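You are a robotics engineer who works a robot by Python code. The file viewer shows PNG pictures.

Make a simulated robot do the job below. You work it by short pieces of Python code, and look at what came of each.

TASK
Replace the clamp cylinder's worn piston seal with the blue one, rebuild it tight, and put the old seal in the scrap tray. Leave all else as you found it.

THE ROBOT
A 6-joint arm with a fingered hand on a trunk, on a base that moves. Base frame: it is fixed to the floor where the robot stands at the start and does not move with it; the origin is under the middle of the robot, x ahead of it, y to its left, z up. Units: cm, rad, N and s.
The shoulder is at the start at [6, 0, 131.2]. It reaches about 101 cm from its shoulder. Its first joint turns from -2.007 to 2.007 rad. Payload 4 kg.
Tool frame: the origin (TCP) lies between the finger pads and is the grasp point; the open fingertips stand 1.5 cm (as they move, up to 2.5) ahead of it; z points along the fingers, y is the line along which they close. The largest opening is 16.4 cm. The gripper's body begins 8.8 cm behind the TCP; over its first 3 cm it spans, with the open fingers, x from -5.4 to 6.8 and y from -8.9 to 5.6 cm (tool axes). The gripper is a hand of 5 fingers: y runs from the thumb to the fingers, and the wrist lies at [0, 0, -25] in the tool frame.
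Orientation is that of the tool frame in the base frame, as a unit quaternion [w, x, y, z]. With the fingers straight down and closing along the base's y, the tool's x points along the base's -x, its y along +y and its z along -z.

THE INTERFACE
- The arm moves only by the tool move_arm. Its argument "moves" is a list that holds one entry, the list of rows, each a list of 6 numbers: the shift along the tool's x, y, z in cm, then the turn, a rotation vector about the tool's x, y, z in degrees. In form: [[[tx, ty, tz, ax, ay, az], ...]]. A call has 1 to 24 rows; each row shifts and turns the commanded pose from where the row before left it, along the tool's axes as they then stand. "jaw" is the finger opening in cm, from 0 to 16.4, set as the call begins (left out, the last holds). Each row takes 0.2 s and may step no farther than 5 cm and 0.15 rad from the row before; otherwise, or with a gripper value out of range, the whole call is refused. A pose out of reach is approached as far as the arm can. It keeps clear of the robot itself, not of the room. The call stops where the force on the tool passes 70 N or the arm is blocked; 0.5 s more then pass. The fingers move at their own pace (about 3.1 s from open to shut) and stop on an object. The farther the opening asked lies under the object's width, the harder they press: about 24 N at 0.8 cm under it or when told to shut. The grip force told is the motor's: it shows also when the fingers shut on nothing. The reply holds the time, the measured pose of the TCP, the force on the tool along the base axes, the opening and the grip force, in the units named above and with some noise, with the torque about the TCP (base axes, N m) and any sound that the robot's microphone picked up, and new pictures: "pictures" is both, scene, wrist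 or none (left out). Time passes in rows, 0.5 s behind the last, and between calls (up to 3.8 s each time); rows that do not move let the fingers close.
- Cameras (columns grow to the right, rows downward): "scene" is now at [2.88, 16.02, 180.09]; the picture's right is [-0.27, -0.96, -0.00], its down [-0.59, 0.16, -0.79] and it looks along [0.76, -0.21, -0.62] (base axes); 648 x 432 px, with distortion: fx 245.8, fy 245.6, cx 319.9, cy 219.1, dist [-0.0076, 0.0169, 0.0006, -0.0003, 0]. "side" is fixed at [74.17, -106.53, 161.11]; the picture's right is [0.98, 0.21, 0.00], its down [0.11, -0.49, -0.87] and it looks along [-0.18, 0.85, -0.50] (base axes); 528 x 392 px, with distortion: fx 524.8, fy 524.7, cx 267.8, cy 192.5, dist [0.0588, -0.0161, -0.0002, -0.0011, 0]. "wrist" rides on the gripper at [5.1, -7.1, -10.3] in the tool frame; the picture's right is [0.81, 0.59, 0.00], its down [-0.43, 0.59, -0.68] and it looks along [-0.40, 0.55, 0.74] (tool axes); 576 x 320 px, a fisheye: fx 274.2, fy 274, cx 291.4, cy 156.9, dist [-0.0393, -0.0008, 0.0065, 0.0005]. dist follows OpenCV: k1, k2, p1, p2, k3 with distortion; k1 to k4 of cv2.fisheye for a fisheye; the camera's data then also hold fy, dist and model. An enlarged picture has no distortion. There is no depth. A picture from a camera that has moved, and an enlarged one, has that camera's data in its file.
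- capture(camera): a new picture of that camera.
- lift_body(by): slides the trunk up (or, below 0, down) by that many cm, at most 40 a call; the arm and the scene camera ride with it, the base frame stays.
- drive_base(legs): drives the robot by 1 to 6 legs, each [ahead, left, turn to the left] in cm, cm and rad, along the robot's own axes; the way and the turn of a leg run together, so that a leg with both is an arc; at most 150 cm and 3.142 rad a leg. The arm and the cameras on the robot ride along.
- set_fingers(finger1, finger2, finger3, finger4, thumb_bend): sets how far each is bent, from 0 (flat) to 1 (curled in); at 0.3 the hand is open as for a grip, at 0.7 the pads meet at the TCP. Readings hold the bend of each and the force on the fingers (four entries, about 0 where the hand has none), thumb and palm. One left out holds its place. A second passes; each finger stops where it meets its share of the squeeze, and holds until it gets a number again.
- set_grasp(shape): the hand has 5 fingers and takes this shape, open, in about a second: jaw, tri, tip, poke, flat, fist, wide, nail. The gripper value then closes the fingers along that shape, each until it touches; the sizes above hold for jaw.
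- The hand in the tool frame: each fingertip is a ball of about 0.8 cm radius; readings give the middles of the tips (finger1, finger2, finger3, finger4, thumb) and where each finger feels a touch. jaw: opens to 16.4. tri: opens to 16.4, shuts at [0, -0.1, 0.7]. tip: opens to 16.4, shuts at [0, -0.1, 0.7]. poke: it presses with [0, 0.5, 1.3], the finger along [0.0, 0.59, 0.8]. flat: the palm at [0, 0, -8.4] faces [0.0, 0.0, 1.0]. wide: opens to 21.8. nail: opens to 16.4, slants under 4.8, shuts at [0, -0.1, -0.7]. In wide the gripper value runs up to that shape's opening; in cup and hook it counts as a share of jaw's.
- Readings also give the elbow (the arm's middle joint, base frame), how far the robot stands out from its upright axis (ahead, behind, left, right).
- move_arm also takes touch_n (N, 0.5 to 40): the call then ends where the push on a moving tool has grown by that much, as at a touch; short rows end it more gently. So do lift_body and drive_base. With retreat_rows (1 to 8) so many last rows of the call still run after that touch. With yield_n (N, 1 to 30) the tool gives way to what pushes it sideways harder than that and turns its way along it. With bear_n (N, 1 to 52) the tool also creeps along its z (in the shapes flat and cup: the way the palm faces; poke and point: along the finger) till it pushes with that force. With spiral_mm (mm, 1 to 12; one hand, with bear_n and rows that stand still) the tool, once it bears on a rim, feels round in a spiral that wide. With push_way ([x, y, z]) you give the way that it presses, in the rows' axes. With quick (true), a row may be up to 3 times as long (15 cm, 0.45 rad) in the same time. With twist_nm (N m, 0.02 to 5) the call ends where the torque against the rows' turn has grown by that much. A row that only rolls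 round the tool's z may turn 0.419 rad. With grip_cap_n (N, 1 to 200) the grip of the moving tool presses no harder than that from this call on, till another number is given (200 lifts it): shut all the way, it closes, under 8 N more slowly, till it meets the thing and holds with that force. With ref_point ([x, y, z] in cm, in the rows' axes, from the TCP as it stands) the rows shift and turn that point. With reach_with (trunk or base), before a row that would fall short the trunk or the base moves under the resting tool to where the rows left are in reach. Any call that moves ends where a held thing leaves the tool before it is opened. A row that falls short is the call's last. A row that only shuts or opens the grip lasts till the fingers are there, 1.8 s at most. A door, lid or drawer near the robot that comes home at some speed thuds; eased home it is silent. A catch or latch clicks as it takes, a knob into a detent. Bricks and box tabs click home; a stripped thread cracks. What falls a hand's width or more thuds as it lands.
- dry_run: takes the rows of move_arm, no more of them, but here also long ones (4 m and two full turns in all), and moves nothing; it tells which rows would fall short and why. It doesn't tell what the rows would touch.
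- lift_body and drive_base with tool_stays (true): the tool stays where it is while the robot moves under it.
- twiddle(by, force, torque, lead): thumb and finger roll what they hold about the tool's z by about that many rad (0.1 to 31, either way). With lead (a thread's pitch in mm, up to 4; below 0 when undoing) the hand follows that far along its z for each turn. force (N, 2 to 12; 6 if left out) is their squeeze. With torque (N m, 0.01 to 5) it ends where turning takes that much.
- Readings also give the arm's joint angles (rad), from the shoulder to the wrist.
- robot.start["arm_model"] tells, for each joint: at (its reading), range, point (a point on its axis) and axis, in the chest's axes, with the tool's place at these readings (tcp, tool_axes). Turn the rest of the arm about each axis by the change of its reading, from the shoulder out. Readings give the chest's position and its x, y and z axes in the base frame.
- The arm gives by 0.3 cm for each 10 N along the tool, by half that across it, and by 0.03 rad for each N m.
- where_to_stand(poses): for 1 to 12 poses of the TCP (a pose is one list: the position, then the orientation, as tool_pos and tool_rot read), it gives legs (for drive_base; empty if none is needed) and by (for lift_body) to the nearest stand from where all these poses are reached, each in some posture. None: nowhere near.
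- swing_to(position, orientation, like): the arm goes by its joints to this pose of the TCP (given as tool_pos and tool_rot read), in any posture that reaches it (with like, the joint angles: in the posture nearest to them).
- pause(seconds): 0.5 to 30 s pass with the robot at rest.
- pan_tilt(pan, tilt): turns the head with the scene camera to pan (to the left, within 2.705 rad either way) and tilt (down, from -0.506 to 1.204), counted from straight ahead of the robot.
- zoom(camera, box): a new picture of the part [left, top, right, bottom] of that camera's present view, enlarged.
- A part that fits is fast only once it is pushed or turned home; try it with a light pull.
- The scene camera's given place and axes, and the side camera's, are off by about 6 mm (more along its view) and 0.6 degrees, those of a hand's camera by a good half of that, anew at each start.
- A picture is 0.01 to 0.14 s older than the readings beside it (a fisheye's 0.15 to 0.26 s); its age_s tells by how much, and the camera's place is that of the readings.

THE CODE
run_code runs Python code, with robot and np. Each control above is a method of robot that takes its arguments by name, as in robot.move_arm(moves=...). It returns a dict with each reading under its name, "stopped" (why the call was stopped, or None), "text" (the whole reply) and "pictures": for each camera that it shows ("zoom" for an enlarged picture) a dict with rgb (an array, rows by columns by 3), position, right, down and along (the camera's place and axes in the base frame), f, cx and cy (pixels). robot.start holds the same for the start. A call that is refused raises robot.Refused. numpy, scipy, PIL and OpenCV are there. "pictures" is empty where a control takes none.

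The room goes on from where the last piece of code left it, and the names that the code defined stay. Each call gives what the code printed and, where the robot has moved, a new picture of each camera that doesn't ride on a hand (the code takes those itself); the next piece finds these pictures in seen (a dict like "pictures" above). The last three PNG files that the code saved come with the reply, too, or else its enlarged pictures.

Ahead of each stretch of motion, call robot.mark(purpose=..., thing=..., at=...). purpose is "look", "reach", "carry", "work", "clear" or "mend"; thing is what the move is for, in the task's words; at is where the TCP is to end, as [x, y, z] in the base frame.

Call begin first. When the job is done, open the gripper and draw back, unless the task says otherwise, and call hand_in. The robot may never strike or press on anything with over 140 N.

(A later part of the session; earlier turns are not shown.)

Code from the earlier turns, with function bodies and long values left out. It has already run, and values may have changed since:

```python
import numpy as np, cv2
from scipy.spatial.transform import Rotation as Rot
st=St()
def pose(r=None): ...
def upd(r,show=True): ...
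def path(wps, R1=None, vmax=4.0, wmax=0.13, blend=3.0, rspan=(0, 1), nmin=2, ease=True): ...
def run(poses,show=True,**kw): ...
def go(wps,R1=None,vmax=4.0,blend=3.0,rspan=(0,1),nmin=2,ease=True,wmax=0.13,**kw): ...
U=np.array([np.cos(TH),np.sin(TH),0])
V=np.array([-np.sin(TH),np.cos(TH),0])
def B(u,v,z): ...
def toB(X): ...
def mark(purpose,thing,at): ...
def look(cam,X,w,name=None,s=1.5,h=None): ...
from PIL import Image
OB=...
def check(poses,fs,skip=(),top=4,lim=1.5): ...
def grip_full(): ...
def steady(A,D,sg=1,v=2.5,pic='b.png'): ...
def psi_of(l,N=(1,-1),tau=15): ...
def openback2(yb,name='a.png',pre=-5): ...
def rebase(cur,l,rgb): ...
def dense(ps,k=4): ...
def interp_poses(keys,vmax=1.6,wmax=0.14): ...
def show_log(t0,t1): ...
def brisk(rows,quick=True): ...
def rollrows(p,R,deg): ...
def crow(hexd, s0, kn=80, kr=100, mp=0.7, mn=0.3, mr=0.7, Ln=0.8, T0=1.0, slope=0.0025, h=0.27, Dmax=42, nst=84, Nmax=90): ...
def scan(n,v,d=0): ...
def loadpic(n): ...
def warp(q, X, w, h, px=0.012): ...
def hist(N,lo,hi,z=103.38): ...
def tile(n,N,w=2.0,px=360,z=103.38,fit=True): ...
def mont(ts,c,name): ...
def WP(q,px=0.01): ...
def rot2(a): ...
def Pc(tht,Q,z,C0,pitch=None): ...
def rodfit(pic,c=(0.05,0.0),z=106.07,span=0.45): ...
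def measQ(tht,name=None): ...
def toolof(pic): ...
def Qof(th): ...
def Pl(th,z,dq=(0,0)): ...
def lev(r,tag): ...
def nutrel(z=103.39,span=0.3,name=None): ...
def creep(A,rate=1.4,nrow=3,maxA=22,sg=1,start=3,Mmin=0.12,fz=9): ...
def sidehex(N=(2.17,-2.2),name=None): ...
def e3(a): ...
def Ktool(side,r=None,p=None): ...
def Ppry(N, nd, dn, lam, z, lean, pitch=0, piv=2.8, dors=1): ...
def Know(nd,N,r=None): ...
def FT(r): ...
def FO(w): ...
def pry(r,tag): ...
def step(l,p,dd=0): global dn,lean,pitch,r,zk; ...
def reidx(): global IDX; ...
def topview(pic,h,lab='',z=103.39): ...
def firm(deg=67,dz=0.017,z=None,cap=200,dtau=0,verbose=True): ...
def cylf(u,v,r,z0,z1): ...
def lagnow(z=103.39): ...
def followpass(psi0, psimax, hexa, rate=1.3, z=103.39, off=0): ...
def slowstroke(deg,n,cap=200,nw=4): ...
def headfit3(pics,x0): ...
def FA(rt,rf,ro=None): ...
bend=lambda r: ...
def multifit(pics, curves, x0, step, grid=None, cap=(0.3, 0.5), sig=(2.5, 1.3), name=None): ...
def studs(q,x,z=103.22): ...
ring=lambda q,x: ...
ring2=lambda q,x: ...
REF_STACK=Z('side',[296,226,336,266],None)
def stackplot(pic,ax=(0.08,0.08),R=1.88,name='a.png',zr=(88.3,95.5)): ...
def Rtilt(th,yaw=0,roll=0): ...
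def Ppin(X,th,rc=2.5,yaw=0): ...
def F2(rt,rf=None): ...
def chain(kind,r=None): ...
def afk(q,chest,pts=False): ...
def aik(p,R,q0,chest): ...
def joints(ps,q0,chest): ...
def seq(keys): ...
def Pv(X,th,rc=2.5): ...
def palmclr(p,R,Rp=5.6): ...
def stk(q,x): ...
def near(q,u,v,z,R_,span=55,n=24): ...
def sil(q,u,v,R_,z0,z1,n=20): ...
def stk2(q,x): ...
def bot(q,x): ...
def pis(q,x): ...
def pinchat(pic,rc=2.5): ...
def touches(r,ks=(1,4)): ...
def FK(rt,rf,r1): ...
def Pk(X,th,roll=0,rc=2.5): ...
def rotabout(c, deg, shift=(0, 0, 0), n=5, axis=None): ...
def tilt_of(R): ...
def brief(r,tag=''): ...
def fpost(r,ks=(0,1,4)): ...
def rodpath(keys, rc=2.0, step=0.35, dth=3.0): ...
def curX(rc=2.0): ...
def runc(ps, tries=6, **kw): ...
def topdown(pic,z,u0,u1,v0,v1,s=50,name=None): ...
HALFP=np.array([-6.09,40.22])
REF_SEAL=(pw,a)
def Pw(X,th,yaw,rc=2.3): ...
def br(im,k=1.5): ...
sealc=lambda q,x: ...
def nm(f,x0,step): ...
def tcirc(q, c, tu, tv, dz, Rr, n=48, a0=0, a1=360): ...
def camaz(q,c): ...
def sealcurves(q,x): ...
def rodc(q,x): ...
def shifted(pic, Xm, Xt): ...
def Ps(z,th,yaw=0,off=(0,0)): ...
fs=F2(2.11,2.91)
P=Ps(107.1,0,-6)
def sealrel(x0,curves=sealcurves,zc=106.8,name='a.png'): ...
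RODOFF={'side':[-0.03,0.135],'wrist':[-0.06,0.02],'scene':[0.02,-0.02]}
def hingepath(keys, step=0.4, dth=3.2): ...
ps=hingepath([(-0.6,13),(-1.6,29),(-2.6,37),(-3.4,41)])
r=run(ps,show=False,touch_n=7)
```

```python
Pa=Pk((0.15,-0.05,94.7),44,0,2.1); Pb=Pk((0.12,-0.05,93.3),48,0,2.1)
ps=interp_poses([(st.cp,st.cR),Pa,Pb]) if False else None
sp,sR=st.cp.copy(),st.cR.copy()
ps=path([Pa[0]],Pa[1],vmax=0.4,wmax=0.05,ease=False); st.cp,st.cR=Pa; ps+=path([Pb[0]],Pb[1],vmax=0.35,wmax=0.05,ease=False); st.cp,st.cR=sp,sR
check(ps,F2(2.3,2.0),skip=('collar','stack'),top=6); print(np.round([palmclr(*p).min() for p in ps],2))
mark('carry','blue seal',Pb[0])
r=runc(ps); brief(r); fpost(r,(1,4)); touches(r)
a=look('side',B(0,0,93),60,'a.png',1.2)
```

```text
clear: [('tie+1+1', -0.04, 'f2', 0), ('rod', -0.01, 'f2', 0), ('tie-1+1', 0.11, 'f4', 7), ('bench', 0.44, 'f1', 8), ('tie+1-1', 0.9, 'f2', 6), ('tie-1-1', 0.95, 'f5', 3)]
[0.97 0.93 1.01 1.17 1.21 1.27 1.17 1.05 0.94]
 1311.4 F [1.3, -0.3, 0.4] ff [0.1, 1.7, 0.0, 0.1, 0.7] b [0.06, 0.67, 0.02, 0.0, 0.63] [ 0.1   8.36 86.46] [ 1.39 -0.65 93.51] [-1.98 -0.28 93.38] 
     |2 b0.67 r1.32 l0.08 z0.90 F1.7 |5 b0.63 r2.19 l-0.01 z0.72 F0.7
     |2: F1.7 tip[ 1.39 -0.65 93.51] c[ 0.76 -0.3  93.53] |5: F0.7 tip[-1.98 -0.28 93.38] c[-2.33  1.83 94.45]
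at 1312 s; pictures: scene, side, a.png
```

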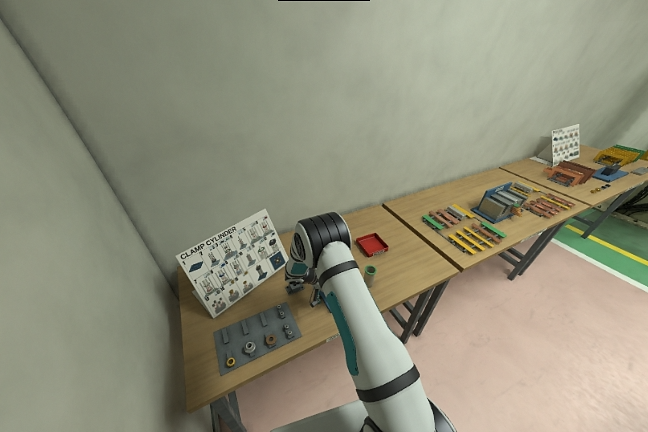

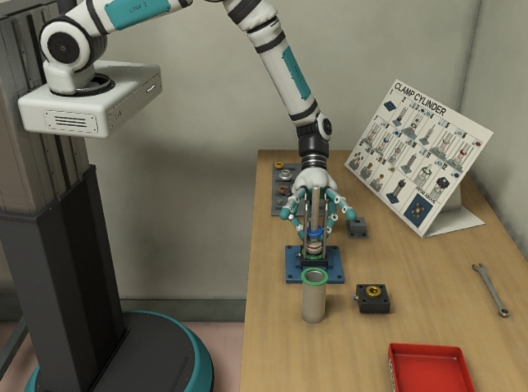

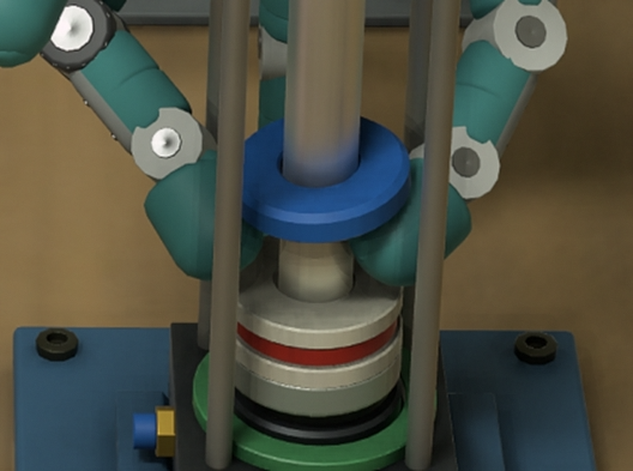

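```python
mark('clear','blue seal',st.cp)
r=robot.set_fingers(finger2=bend(4.6),thumb_bend=bend(4.6)); upd(r,False); brief(r); fpost(r,(1,4))
a=look('side',B(0,0,92),50,'a.png',1.2)
pw=look('wrist',B(0,0,92),170,'w.png',1.2)
i1=stackplot(pw,ax=(0.0,0.05),name=None,zr=(88.8,94)); i0=stackplot(REF_SEAL[0],ax=(0.0,0.05),name=None,zr=(88.8,94))
i3=stackplot(a,ax=(0.0,0.05),name=None,zr=(88.8,94)); i2=stackplot(REF_SEAL[1],ax=(0.0,0.05),name=None,zr=(88.8,94))
Image.fromarray(np.hstack([i0,i1,i2,i3])).save('b.png')
```

```text
1312.9 F [0.5, -0.6, 0.6] ff [0.1, 0.0, 0.0, 0.1, 0.1] b [0.06, 0.57, 0.02, 0.04, 0.51] [ 0.08  8.38 86.46] [ 3.33  0.04 93.07] [-4.42  0.28 92.73] 
     |2 b0.57 r3.42 l-0.05 z0.69 F0.0 |5 b0.51 r4.76 l0.04 z0.77 F0.1
at 1313 s; pictures: scene, side, a.png, w.png, b.png
```

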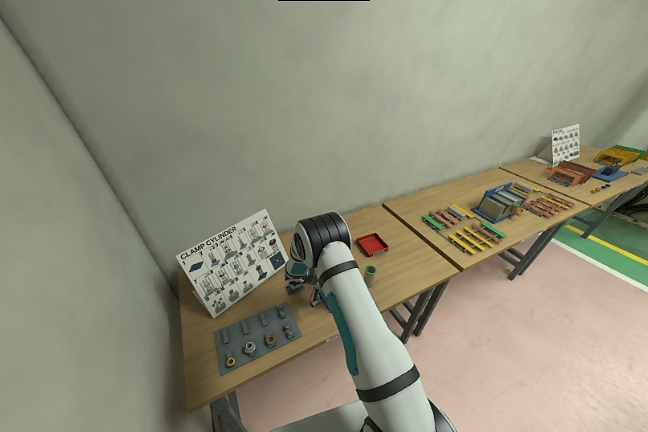

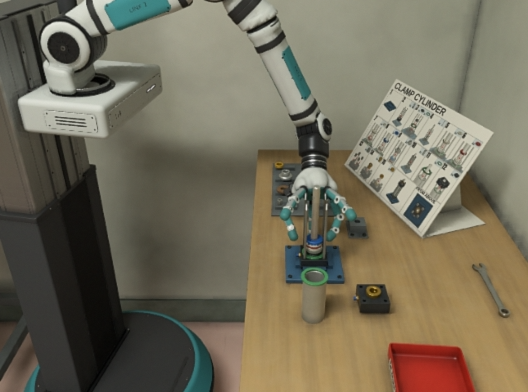

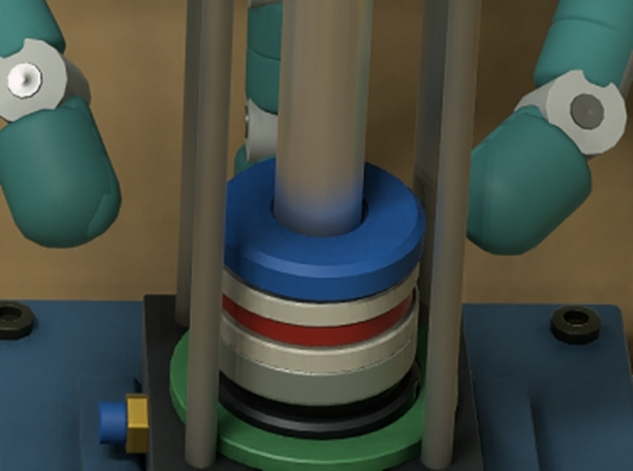

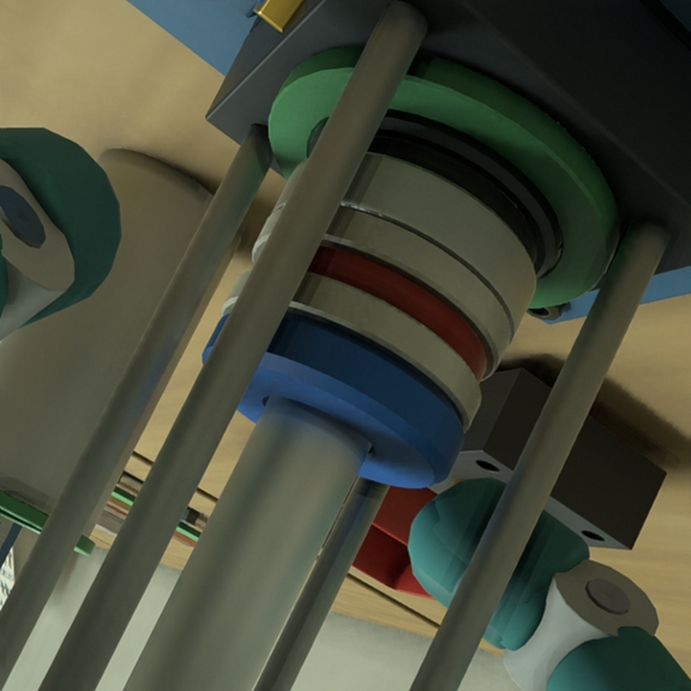

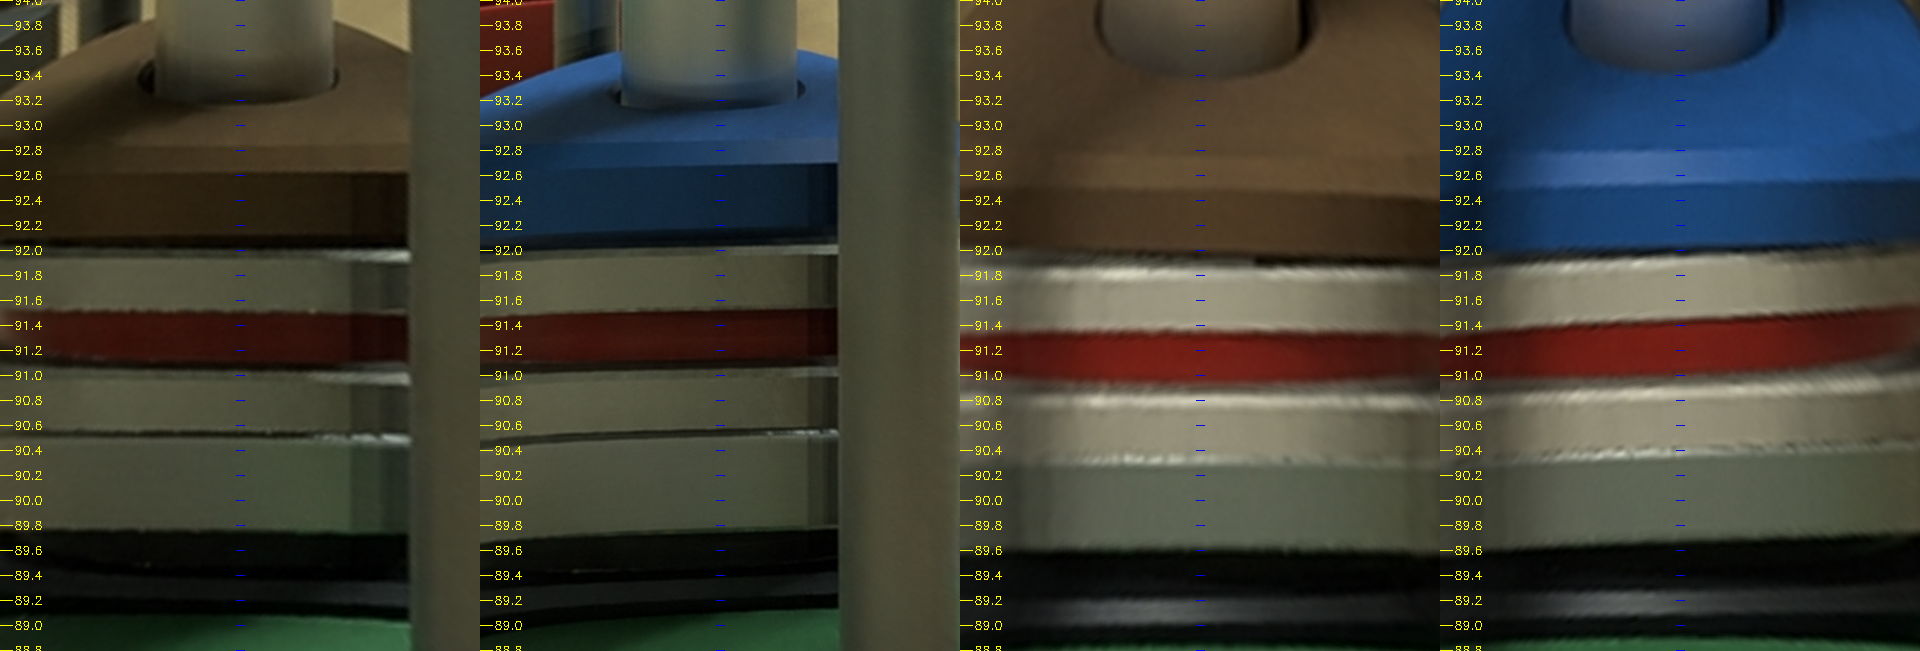

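```python
PH=Pk((HALFP[0],HALFP[1],88.25),0,0,1.85); print(toB(PH[0]))
out=st.cp-4.0*st.cR[:,2]
ps=path([out,out+5*V+np.array([0,0,4.0]),B(-4.5,31,100),PH[0]+np.array([0,0,5.5]),PH[0]+np.array([0,0,2.6])],PH[1],vmax=3.0,blend=[2,4,4,2],rspan=(0.2,0.85))
c1=check(ps,F2(4.6,4.0),top=6,skip=('collar',)); print(np.round([palmclr(*p).min() for p in ps[:6]],2)); assert c1>0.1
mark('reach','upper piston half',PH[0])
r=run(ps,show=False); brief(r); fpost(r,(1,4))
pw=look('wrist',B(HALFP[0],HALFP[1],88),110,None,1)
def halfcurves(q,x):
    c=x[:3]; az=camaz(q,c); tu,tv=(x[3],x[4]) if len(x)>3 else (0,0)
    return [tcirc(q,c,tu,tv,0,0.94,32),tcirc(q,c,tu,tv,-0.05,1.2,40),tcirc(q,c,tu,tv,-1.22,1.2,14,az-60,az+60),tcirc(q,c,tu,tv,-1.25,1.63,16,az-80,az+80),tcirc(q,c,tu,tv,-1.5,1.87,16,az-80,az+80),tcirc(q,c,tu,tv,-2.1,1.87,16,az-70,az+70)]
print(multifit([pw],halfcurves,[HALFP[0],HALFP[1],88.5],0.05,[np.arange(-0.3,0.31,0.1)]*2+[[-0.15,0,0.15]],name='b.png'))
```

```text
[-6.09  39.648 88.95 ]
  clear: [('tie-1+1', 0.32, 'f4', 0), ('tie+1+1', 0.39, 'f3', 0), ('bench', 0.83, 'f1', 0), ('stack', 1.21, 'f2', 0)]
[ 1.53  3.31  6.23  9.06 11.53 13.51]
 1316.9 F [-0.3, 0.1, -0.2] ff [0.0, 0.1, 0.1, 0.1, 0.0] b [0.06, 0.51, 0.02, 0.05, 0.51] [-6.05 51.26 92.76] [-1.63 41.05 91.01] [-10.57  41.18  90.96] 
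     |2 b0.51 r4.64 l0.03 z0.70 F0.1 |5 b0.51 r4.76 l0.04 z0.77 F0.0
(array([-6.056, 40.287, 88.518]), np.float64(0.279))
at 1317 s; pictures: scene, side, b.png
```

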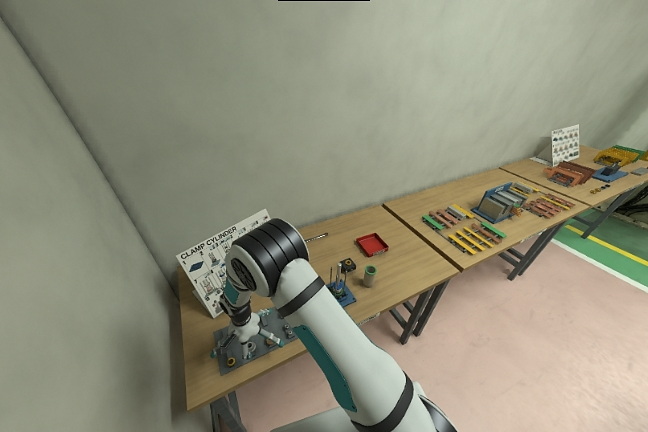

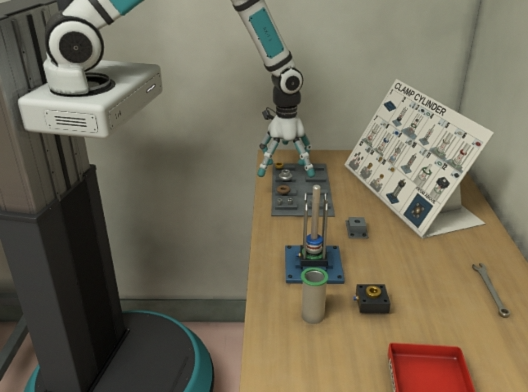

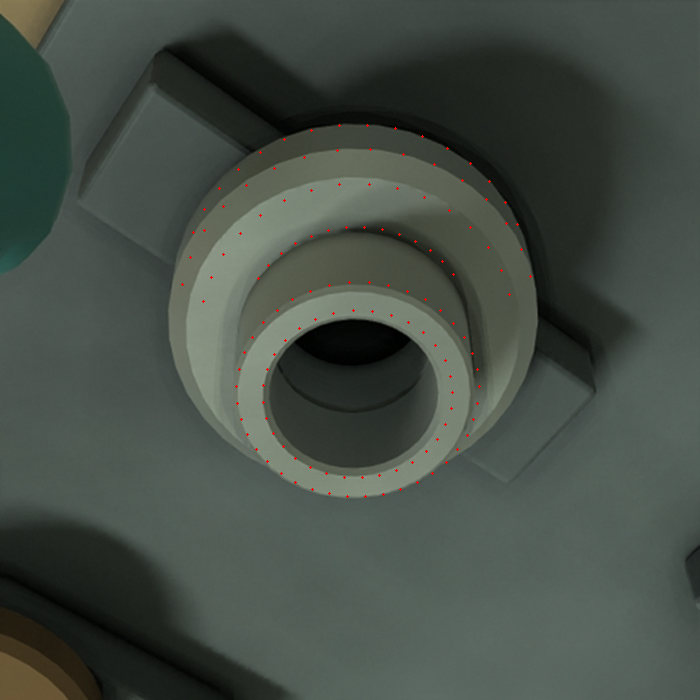

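```python
def halfcurves(q,x):
    c=x[:3]; az=camaz(q,c); tu,tv=(x[3],x[4]) if len(x)>3 else (0,0)
    return [tcirc(q,c,tu,tv,0,0.87,32),tcirc(q,c,tu,tv,-0.05,1.19,40),tcirc(q,c,tu,tv,-1.2,1.19,14,az-60,az+60),tcirc(q,c,tu,tv,-1.25,1.69,16,az-80,az+80),tcirc(q,c,tu,tv,-1.5,1.88,16,az-80,az+80),tcirc(q,c,tu,tv,-2.1,1.88,16,az-70,az+70)]
PH=Pk((-6.08,40.22,88.1),0,0,1.85)
r=go([PH[0]],PH[1],vmax=1.0,show=False); brief(r)
r=robot.set_fingers(finger2=bend(1.3),thumb_bend=bend(1.8)); upd(r,False); brief(r); fpost(r,(1,4))
r=robot.pause(seconds=0.8); upd(r,False); brief(r); fpost(r,(1,4)); touches(r)
pw=look('wrist',st.cp,160,'w.png',1.2)
a=look('side',B(-6,40,88),45,'a.png',1.2)
```

```text
1318.4 F [-0.3, -0.3, 1.1] ff [0.0, 0.0, 0.0, 0.0, 0.1] b [0.06, 0.51, 0.02, 0.05, 0.51] [-6.09 51.28 90.05] [-1.66 41.08 88.28] [-10.6   41.21  88.25] 
 1319.7 F [-0.1, 0.0, -0.8] ff [0.0, 0.0, 0.0, 0.1, 0.1] b [0.06, 0.6, 0.02, 0.05, 0.65] [-6.1  51.28 90.06] [-3.57 40.48 87.97] [-7.87 40.29 88.25] 
     |2 b0.6 r2.66 l0.02 z1.04 F0.0 |5 b0.65 r1.87 l0.03 z0.77 F0.1
 1320.5 F [-0.6, 0.8, 1.9] ff [0.1, 5.8, 0.0, 0.1, 6.0] b [0.06, 0.64, 0.02, 0.05, 0.66] [-6.01 51.37 90.17] [-4.27 40.2  88.29] [-7.91 40.4  88.35] 
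     |2 b0.64 r1.77 l0.12 z0.83 F5.8 |5 b0.66 r2.02 l0.01 z0.77 F6.0
     |2: F5.8 tip[-4.27 40.2  88.29] c[-4.55 40.34 87.65] |5: F6.0 tip[-7.91 40.4  88.35] c[-7.27 40.29 88.26]
at 1320 s; pictures: scene, side, w.png, a.png
```

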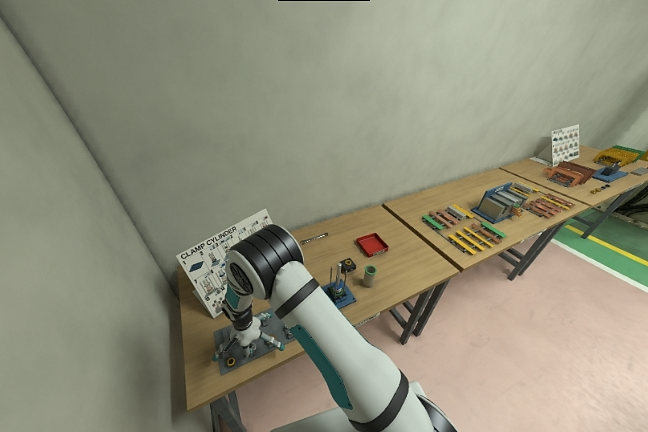

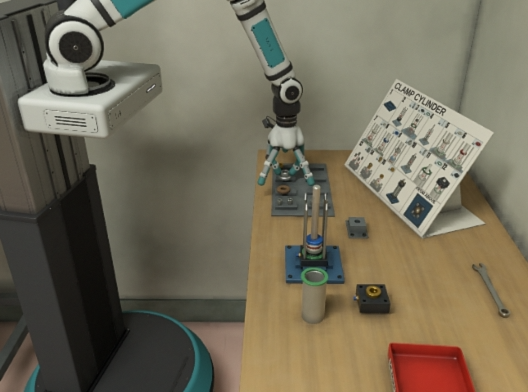

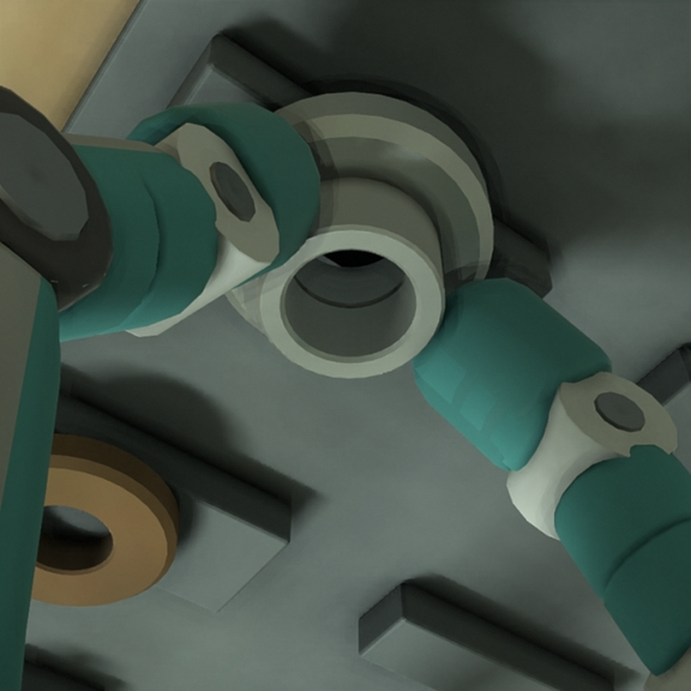

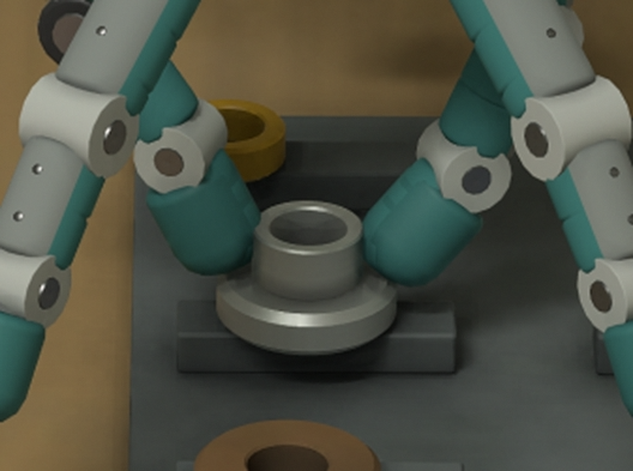

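```python
OB.pop('half',None)
PA=Pk((0.05,0.05,109.9),0,0,1.85)
ps=path([st.cp+np.array([0,0,9.0]),B(-2,16,111.5),PA[0]+np.array([0,0,1.2])+2.5*V,PA[0]],PA[1],vmax=3.0,blend=[5,5,1.2])
c1=check(ps[1:],F2(2.0,1.8),top=6); assert c1>0.7
mark('carry','upper piston half',PA[0])
r=run(ps,show=False); brief(r); fpost(r,(1,4))
if r['stopped']: st.cp,st.cR=pose(r)
def rel3(x0,curves,zc=108,grid=None,name='a.png',w=(50,170,40)):
    pics=[look('side',B(0,0,zc),w[0],None,1),look('wrist',B(0,0,zc),w[1],None,1),look('scene',B(0,0,zc),w[2],None,1)]
    sh=[]
    for pic in pics:
        x,s=multifit([pic],rodc,RODOFF[pic['cam']],0.03,[np.arange(-0.4,0.41,0.1)]*2); print(pic['cam'],x,s,end='; '); sh.append(shifted(pic,(x[0],x[1],106.07),(0,0,106.07)))
    x,s=multifit(sh,curves,x0,[0.06,0.06,0.06,2,2],grid or [[-0.3,0,0.3]]*3+[[-6,0,6],[-6,0,6]],name=name); print('\n',x,s)
    im=Image.open(name); im.resize((im.width*2//3,im.height*2//3),Image.LANCZOS).save(name); return x
xh=rel3([0,0,110.2,0,0],halfcurves)
```

```text
clear: > 1.5
 1325.1 F [-0.3, -0.8, 0.1] ff [0.0, 6.0, 0.1, 0.0, 6.4] b [0.06, 0.64, 0.02, 0.05, 0.65] [  0.01  10.93 111.85] [  1.87  -0.33 109.89] [ -1.52  -0.18 110.16] 
     |2 b0.64 r1.86 l0.25 z0.90 F6.0 |5 b0.65 r1.62 l-0.02 z0.63 F6.4
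side [-0.077  0.139] 0.356; wrist [-0.08   0.261] 0.295; scene [-0.053  0.034] 0.38; 
 [  0.217  -0.382 109.935   6.907   7.077] 0.267
at 1325 s; pictures: scene, side, a.png
```

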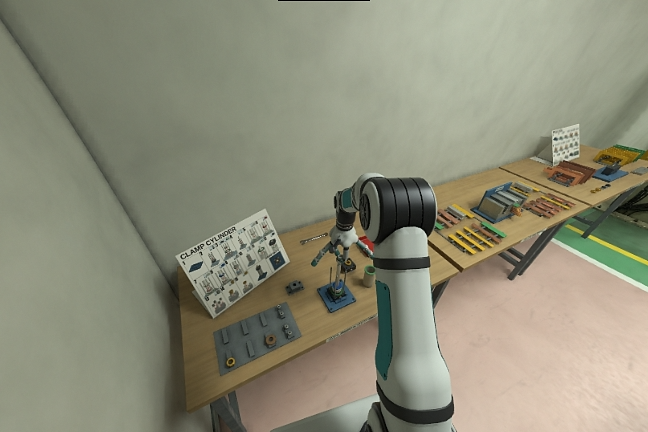

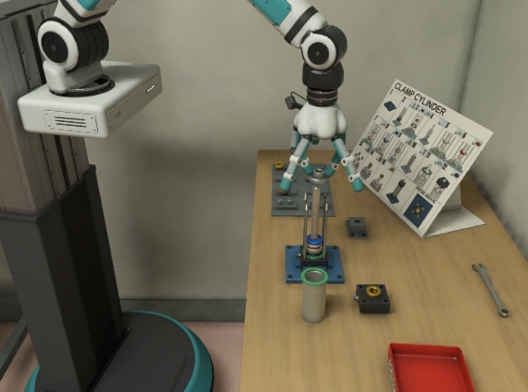

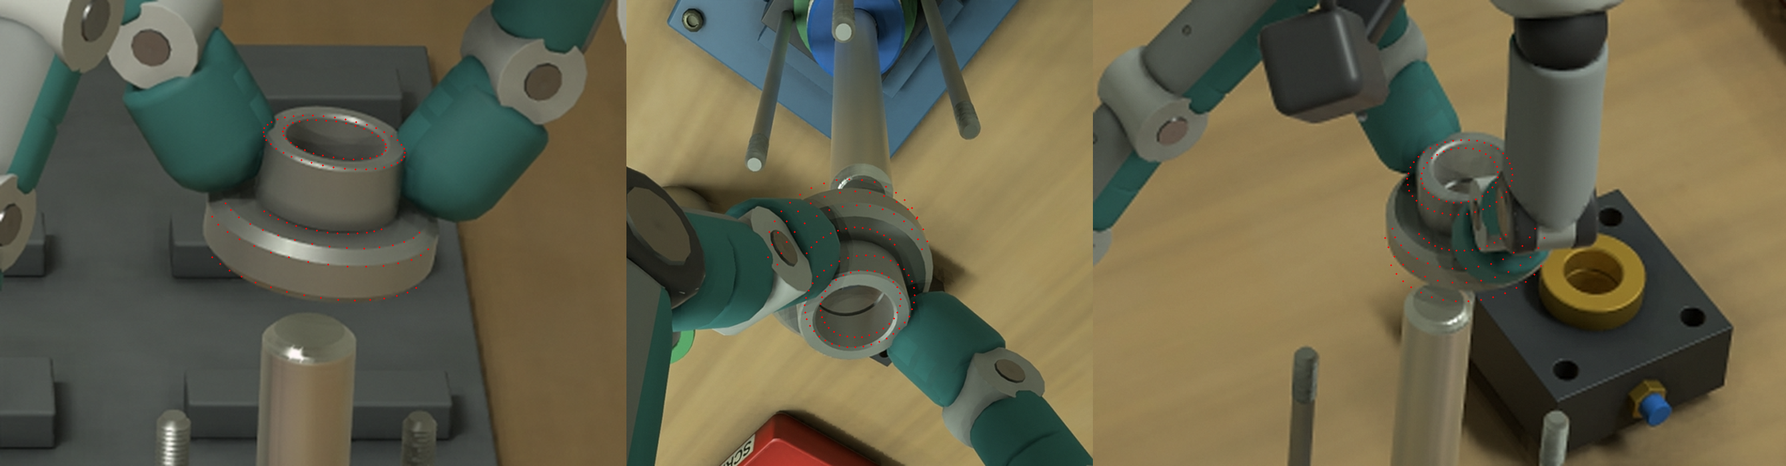

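```python
def grab3(zc=108,w=(50,170,40),rc=None):
    pics=[look('side',B(0,0,zc),w[0],None,1),look('wrist',B(0,0,zc),w[1],None,1),look('scene',B(0,0,zc),w[2],None,1)]
    sh=[]
    for pic in pics:
        x,s=multifit([pic],rc or rodc,RODOFF[pic['cam']],0.03,[np.arange(-0.4,0.41,0.1)]*2); print(pic['cam'],x,s,end='; '); sh.append(shifted(pic,(x[0],x[1],106.07),(0,0,106.07)))
    print(); return pics,sh
def fitn(sh,curves,x0,grid,name='a.png'):
    x,s=multifit(sh,curves,x0,[0.06,0.06,0.06,2,2][:len(x0)],grid,name=name); print(x,s)
    if name: im=Image.open(name); im.resize((im.width*2//3,im.height*2//3),Image.LANCZOS).save(name)
    return x
pics,sh=grab3()
g=np.arange(-0.4,0.41,0.2)
x1=fitn(sh[1:2],halfcurves,[0.3,-0.6,110.1,7,4],[g,g,g,[0],[-5,0,5]],None)
x2=fitn([sh[0],sh[2]],halfcurves,[0.3,-0.6,110.1,7,4],[g,g,g,[0],[-5,0,5]],None)
xh=fitn(sh,halfcurves,[0.3,-0.6,110.1,7,4],[g,g,g,[0],[-5,0,5]])
```

```text
side [-0.077  0.14 ] 0.355; wrist [-0.08  0.26] 0.288; scene [-0.052  0.034] 0.38; 
[  0.142  -0.524 110.332   3.171   1.454] 0.371
[  0.242  -0.624 110.12    6.224   2.063] 0.338
[  0.226  -0.624 110.122   4.37    1.113] 0.331
at 1325 s; pictures: a.png
```

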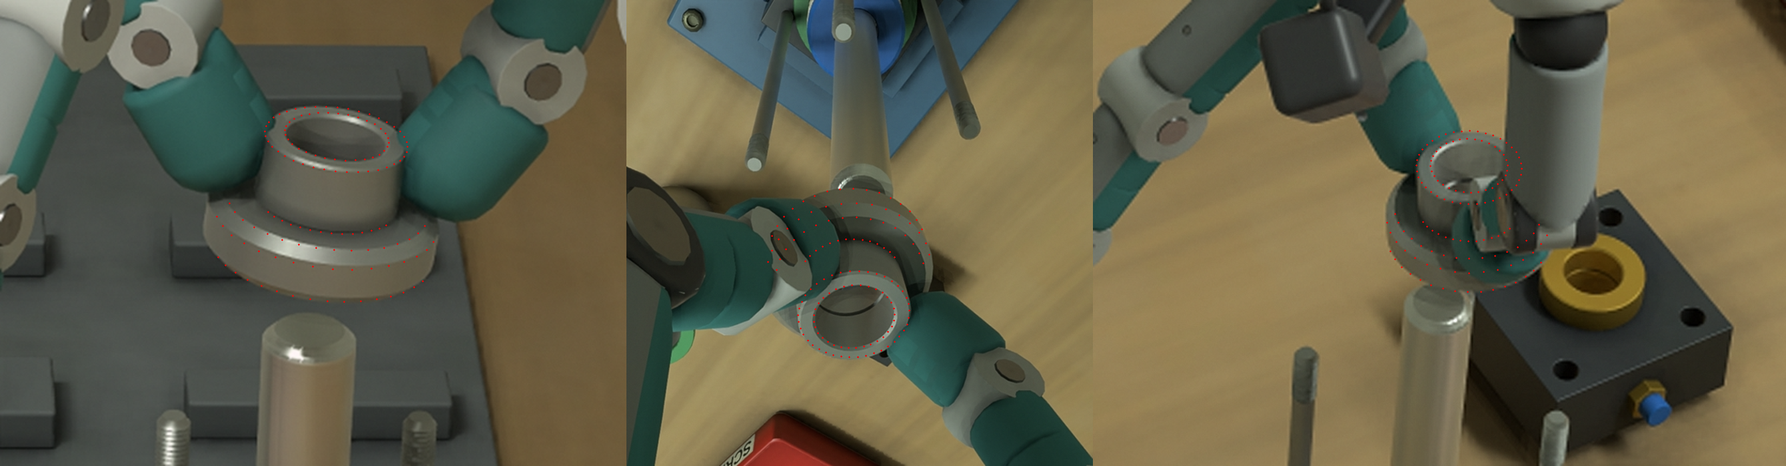

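```python
def levelrot(tu,tv):
    n=np.tan(np.radians(tu))*U+np.tan(np.radians(tv))*V+np.array([0,0,1.0]); n/=np.linalg.norm(n); ax=np.cross(n,[0,0,1.0]); s=np.linalg.norm(ax)
    return Rot.from_rotvec(ax/s*np.arcsin(s)).as_matrix() if s>1e-9 else np.eye(3)
cH=st.cR.T@(B(0.23,-0.62,110.12)-st.cp); RH=Rot.from_rotvec([0,0,np.radians(-4)]).as_matrix()@levelrot(5.0,1.5)@st.cR
def Ph(ztop,off=(0,0)): return B(off[0],off[1],ztop)-RH@cH,RH
for z in (104,100,98.2,97.8): print(z,palmclr(*Ph(z)).round(2),end=''); check([Ph(z)],F2(1.62,1.86),skip=('rod','collar'),top=4)
mark('carry','upper piston half',Ph(98.0)[0])
r=go([Ph(108.9)[0]],RH,vmax=0.6,wmax=0.05,show=False); brief(r); fpost(r,(1,4))
RODOFF.update(side=[-0.077,0.14],scene=[-0.052,0.034],wrist=[-0.08,0.2])
pics=[look('side',B(0,0,107.3),50,None,1),look('wrist',B(0,0,107.3),170,None,1),look('scene',B(0,0,107.3),40,None,1)]
sh=[shifted(p,(*RODOFF[p['cam']],106.07),(0,0,106.07)) for p in pics]
g=np.arange(-0.2,0.21,0.1)
x2=fitn([sh[0],sh[2]],halfcurves,[0,0,108.9,0,0],[g,g,g,[0],[0]],None)
xh=fitn(sh,halfcurves,[0,0,108.9,0,0],[g,g,g,[0],[0]])
```

```text
104 [6.76 9.87 9.49]  clear: [('tie-1+1', 0.47, 'f5', 0), ('tie+1+1', 0.82, 'f2', 0)]
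100 [2.77 5.89 5.51]  clear: [('tie-1+1', 0.17, 'f5', 0), ('tie+1+1', 0.36, 'f2', 0)]
98.2 [0.98 4.1  3.71]  clear: [('tie-1+1', 0.17, 'f5', 0), ('tie+1+1', 0.36, 'f2', 0)]
97.8 [0.58 3.7  3.32]  clear: [('tie-1+1', 0.17, 'f5', 0), ('tie+1+1', 0.36, 'f2', 0)]
 1326.3 F [0.1, -1.0, -0.4] ff [0.1, 6.0, 0.0, 0.0, 6.4] b [0.06, 0.64, 0.02, 0.05, 0.65] [  0.59  11.51 110.67] [  1.82   0.18 108.6 ] [ -1.56   0.57 108.58] 
     |2 b0.64 r1.86 l0.25 z0.90 F6.0 |5 b0.65 r1.62 l-0.02 z0.63 F6.4
[  0.035   0.036 108.9     0.227   1.237] 0.329
[  0.025   0.013 108.926   1.333   0.121] 0.31
at 1326 s; pictures: scene, side, a.png
```

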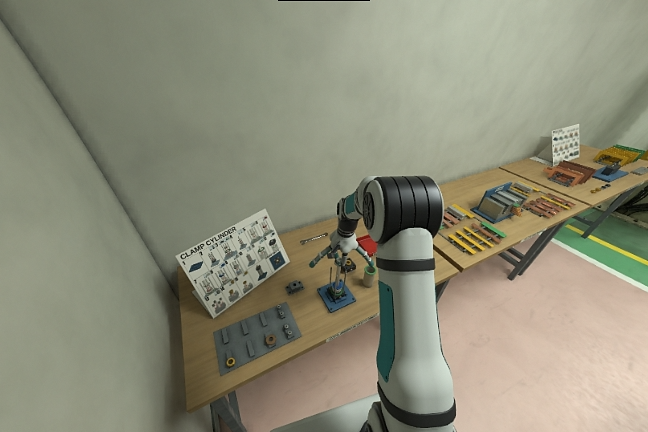

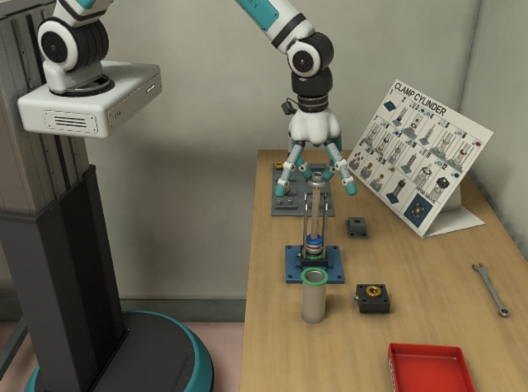

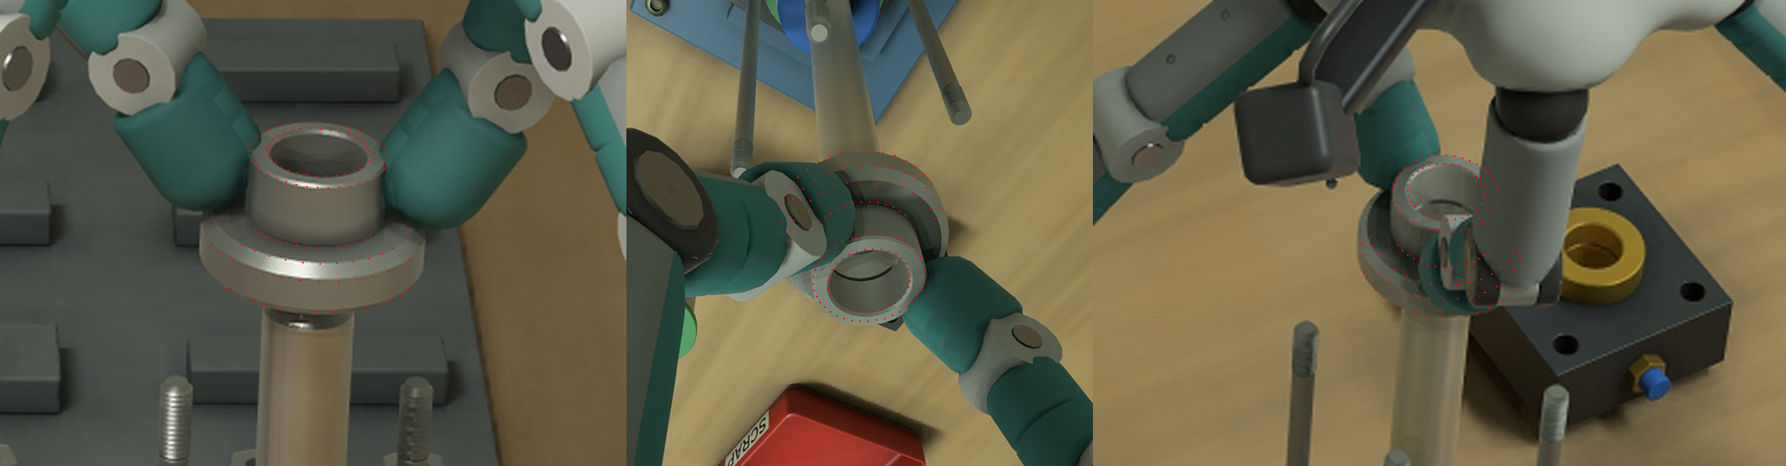

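```python
r=run(path([Ph(105.6)[0]],vmax=0.33,ease=False),show=False,touch_n=3); brief(r); fpost(r,(1,4))
if not r['stopped']:
    RH=Rot.from_rotvec([0,0,np.radians(1.7)]).as_matrix()@RH
    r=run(path([Ph(97.9)[0]],RH,vmax=0.5,ease=False,rspan=(0,0.3)),show=False,touch_n=3.5); brief(r); fpost(r,(1,4)); touches(r)
if r['stopped']: st.cp,st.cR=pose(r)
a=look('side',B(0,0,97),90,'a.png',1.2)
pw=look('wrist',st.cp,220,'w.png',1.2)
```

```text
1329.0 F [-0.2, -0.2, 0.3] ff [0.1, 5.9, 0.0, 0.1, 6.3] b [0.06, 0.64, 0.02, 0.05, 0.65] [  0.34  11.48 107.46] [  1.57   0.15 105.39] [ -1.81   0.54 105.37] 
     |2 b0.64 r1.86 l0.25 z0.90 F5.9 |5 b0.65 r1.62 l-0.02 z0.63 F6.3
 1332.7 F [0.6, 1.0, -0.8] ff [0.0, 6.2, 0.1, 0.1, 6.0] b [0.06, 0.64, 0.02, 0.05, 0.65] [ 0.05 11.43 99.77] [ 1.61  0.14 97.7 ] [-1.73  0.47 97.74] 
     |2 b0.64 r1.86 l0.25 z0.90 F6.2 |5 b0.65 r1.58 l0.03 z0.56 F6.0
     |2: F6.2 tip[ 1.61  0.14 97.7 ] c[ 1.09  0.01 97.66] |5: F6.0 tip[-1.73  0.47 97.74] c[-1.18  0.32 97.72]
at 1333 s; pictures: scene, side, a.png, w.png
```

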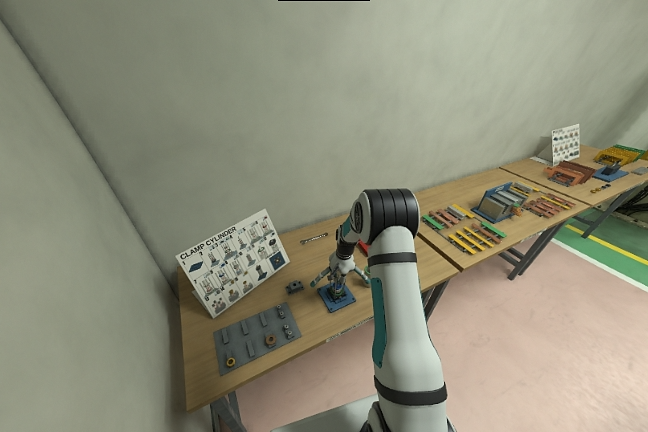

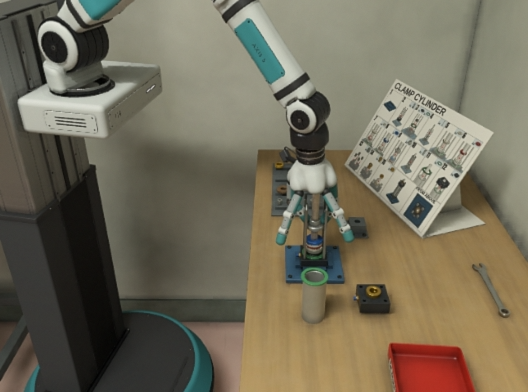

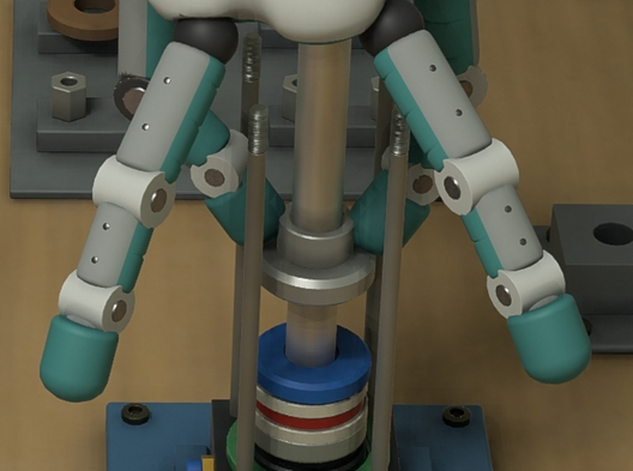

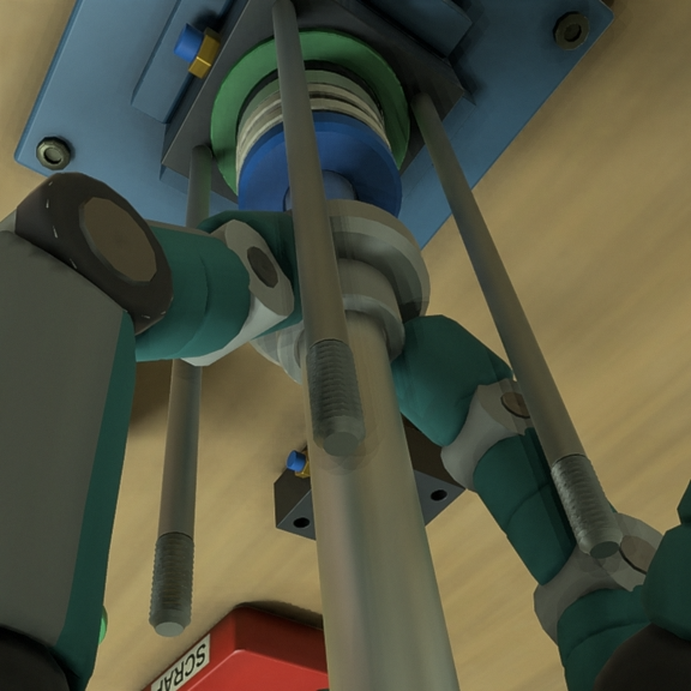

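```python
mark('clear','upper piston half',st.cp)
r=robot.set_fingers(finger2=bend(2.15),thumb_bend=bend(2.1)); upd(r,False); brief(r); fpost(r,(1,4))
a=look('side',B(0,0,94),60,'a.png',1.2)
print(type(REF_STACK), [type(x) for x in REF_STACK] if isinstance(REF_STACK,(list,tuple)) else REF_STACK.keys())
```

```text
1333.7 F [-0.5, -0.2, 0.4] ff [0.0, 0.1, 0.1, 0.0, 0.1] b [0.06, 0.62, 0.02, 0.05, 0.63] [ 0.04 11.41 99.77] [ 1.95  0.53 97.92] [-2.42  0.62 97.67] 
     |2 b0.62 r2.32 l-0.05 z0.72 F0.1 |5 b0.63 r2.28 l-0.05 z0.59 F0.1
<class 'dict'> dict_keys(['position', 'right', 'down', 'along', 'f', 'cx', 'cy', 'age_s', 'rgb', 'cam', 's'])
at 1334 s; pictures: scene, side, a.png
```

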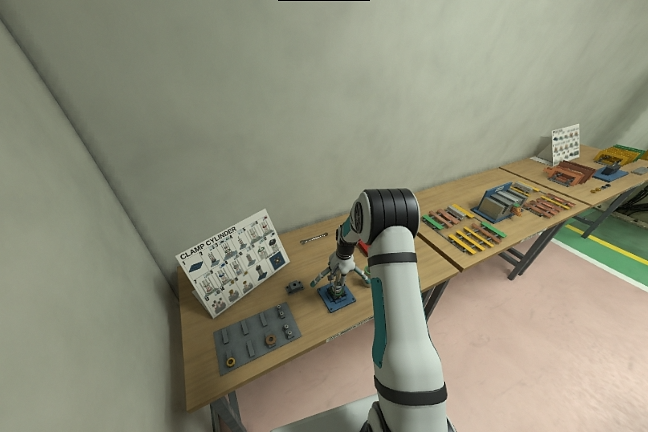

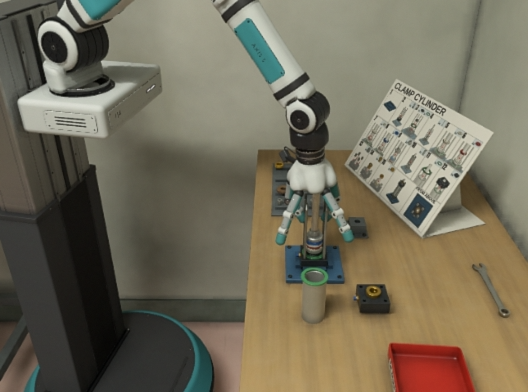

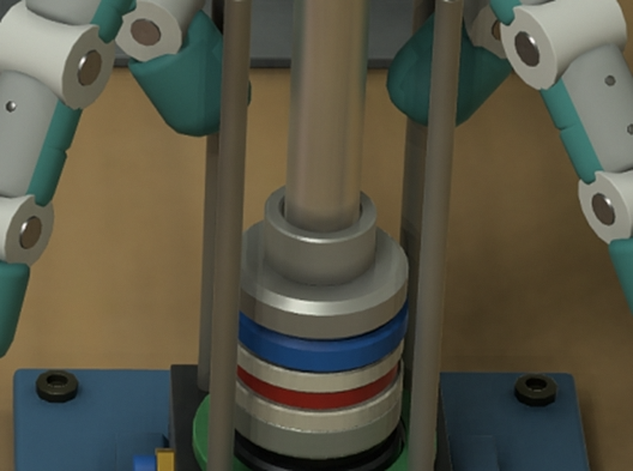

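```python
P0=Pk((0.0,-0.05,97.9),8,0,2.2)
sp,sR=st.cp.copy(),st.cR.copy()
ps=path([P0[0]],P0[1],vmax=0.4,wmax=0.06,ease=False)+rodpath([(0.0,-0.05,97.9,8,0),(0,-0.15,97.5,20,0),(0,-0.25,96.6,33,0),(0,-0.3,95.6,41,0),(0,-0.3,95.05,45,0)],rc=2.2,step=0.5,dth=4.5)
c1=check(ps,F2(2.28,2.3),skip=('collar',),top=6); print(np.round([palmclr(*p).min() for p in ps],2))
check([Pk((0,-0.3,94.0),45,0,2.0)],F2(2.0,2.0),skip=('collar','stack'),top=6); print(palmclr(*Pk((0,-0.3,94.0),45,0,2.0)))
mark('reach','upper piston half',ps[-1][0])
r=run(ps,show=False,touch_n=6); brief(r); fpost(r,(1,4)); touches(r)
if r['stopped']: st.cp,st.cR=pose(r)
a=look('side',B(0,0,94),60,'a.png',1.2)
pw=look('wrist',B(0,0,93),200,'w.png',1.2); PRE_PRESS=(pw,a)
i1=stackplot(pw,ax=(0.0,0.05),name=None,zr=(89,95.5)); i0=stackplot(REF_STACK,ax=(0.0,0.05),name=None,zr=(89,95.5)); Image.fromarray(np.hstack([i0,i1])).save('b.png')
```

```text
clear: [('tie-1+1', 0.42, 'f5', 0), ('rod', 0.44, 'f2', 0), ('tie+1+1', 0.44, 'f2', 0), ('stack', 0.63, 'f2', 14), ('tie+1-1', 0.68, 'f2', 12), ('tie-1-1', 0.68, 'f5', 14)]
[0.75 0.81 0.85 0.88 0.78 0.72 0.69 0.58 0.53 0.54 0.47 0.83 0.82 0.86 1.11]
  clear: [('tie+1+1', 0.01, 'f3', 0), ('tie-1+1', 0.12, 'f4', 0), ('rod', 0.24, 'f2', 0), ('tie-1-1', 0.67, 'f5', 0), ('tie+1-1', 0.69, 'f2', 0)]
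[1.14 0.93 0.93]
 1337.1 F [-0.9, -0.5, -0.4] ff [0.0, 0.0, 0.0, 0.1, 0.1] b [0.06, 0.63, 0.02, 0.05, 0.63] [ 0.02  8.52 88.54] [ 2.05 -0.31 95.1 ] [-2.22 -0.37 95.09] 
     |2 b0.63 r2.21 l-0.05 z0.55 F0.0 |5 b0.63 r2.28 l-0.05 z0.59 F0.1
at 1337 s; pictures: scene, side, a.png, w.png, b.png
```

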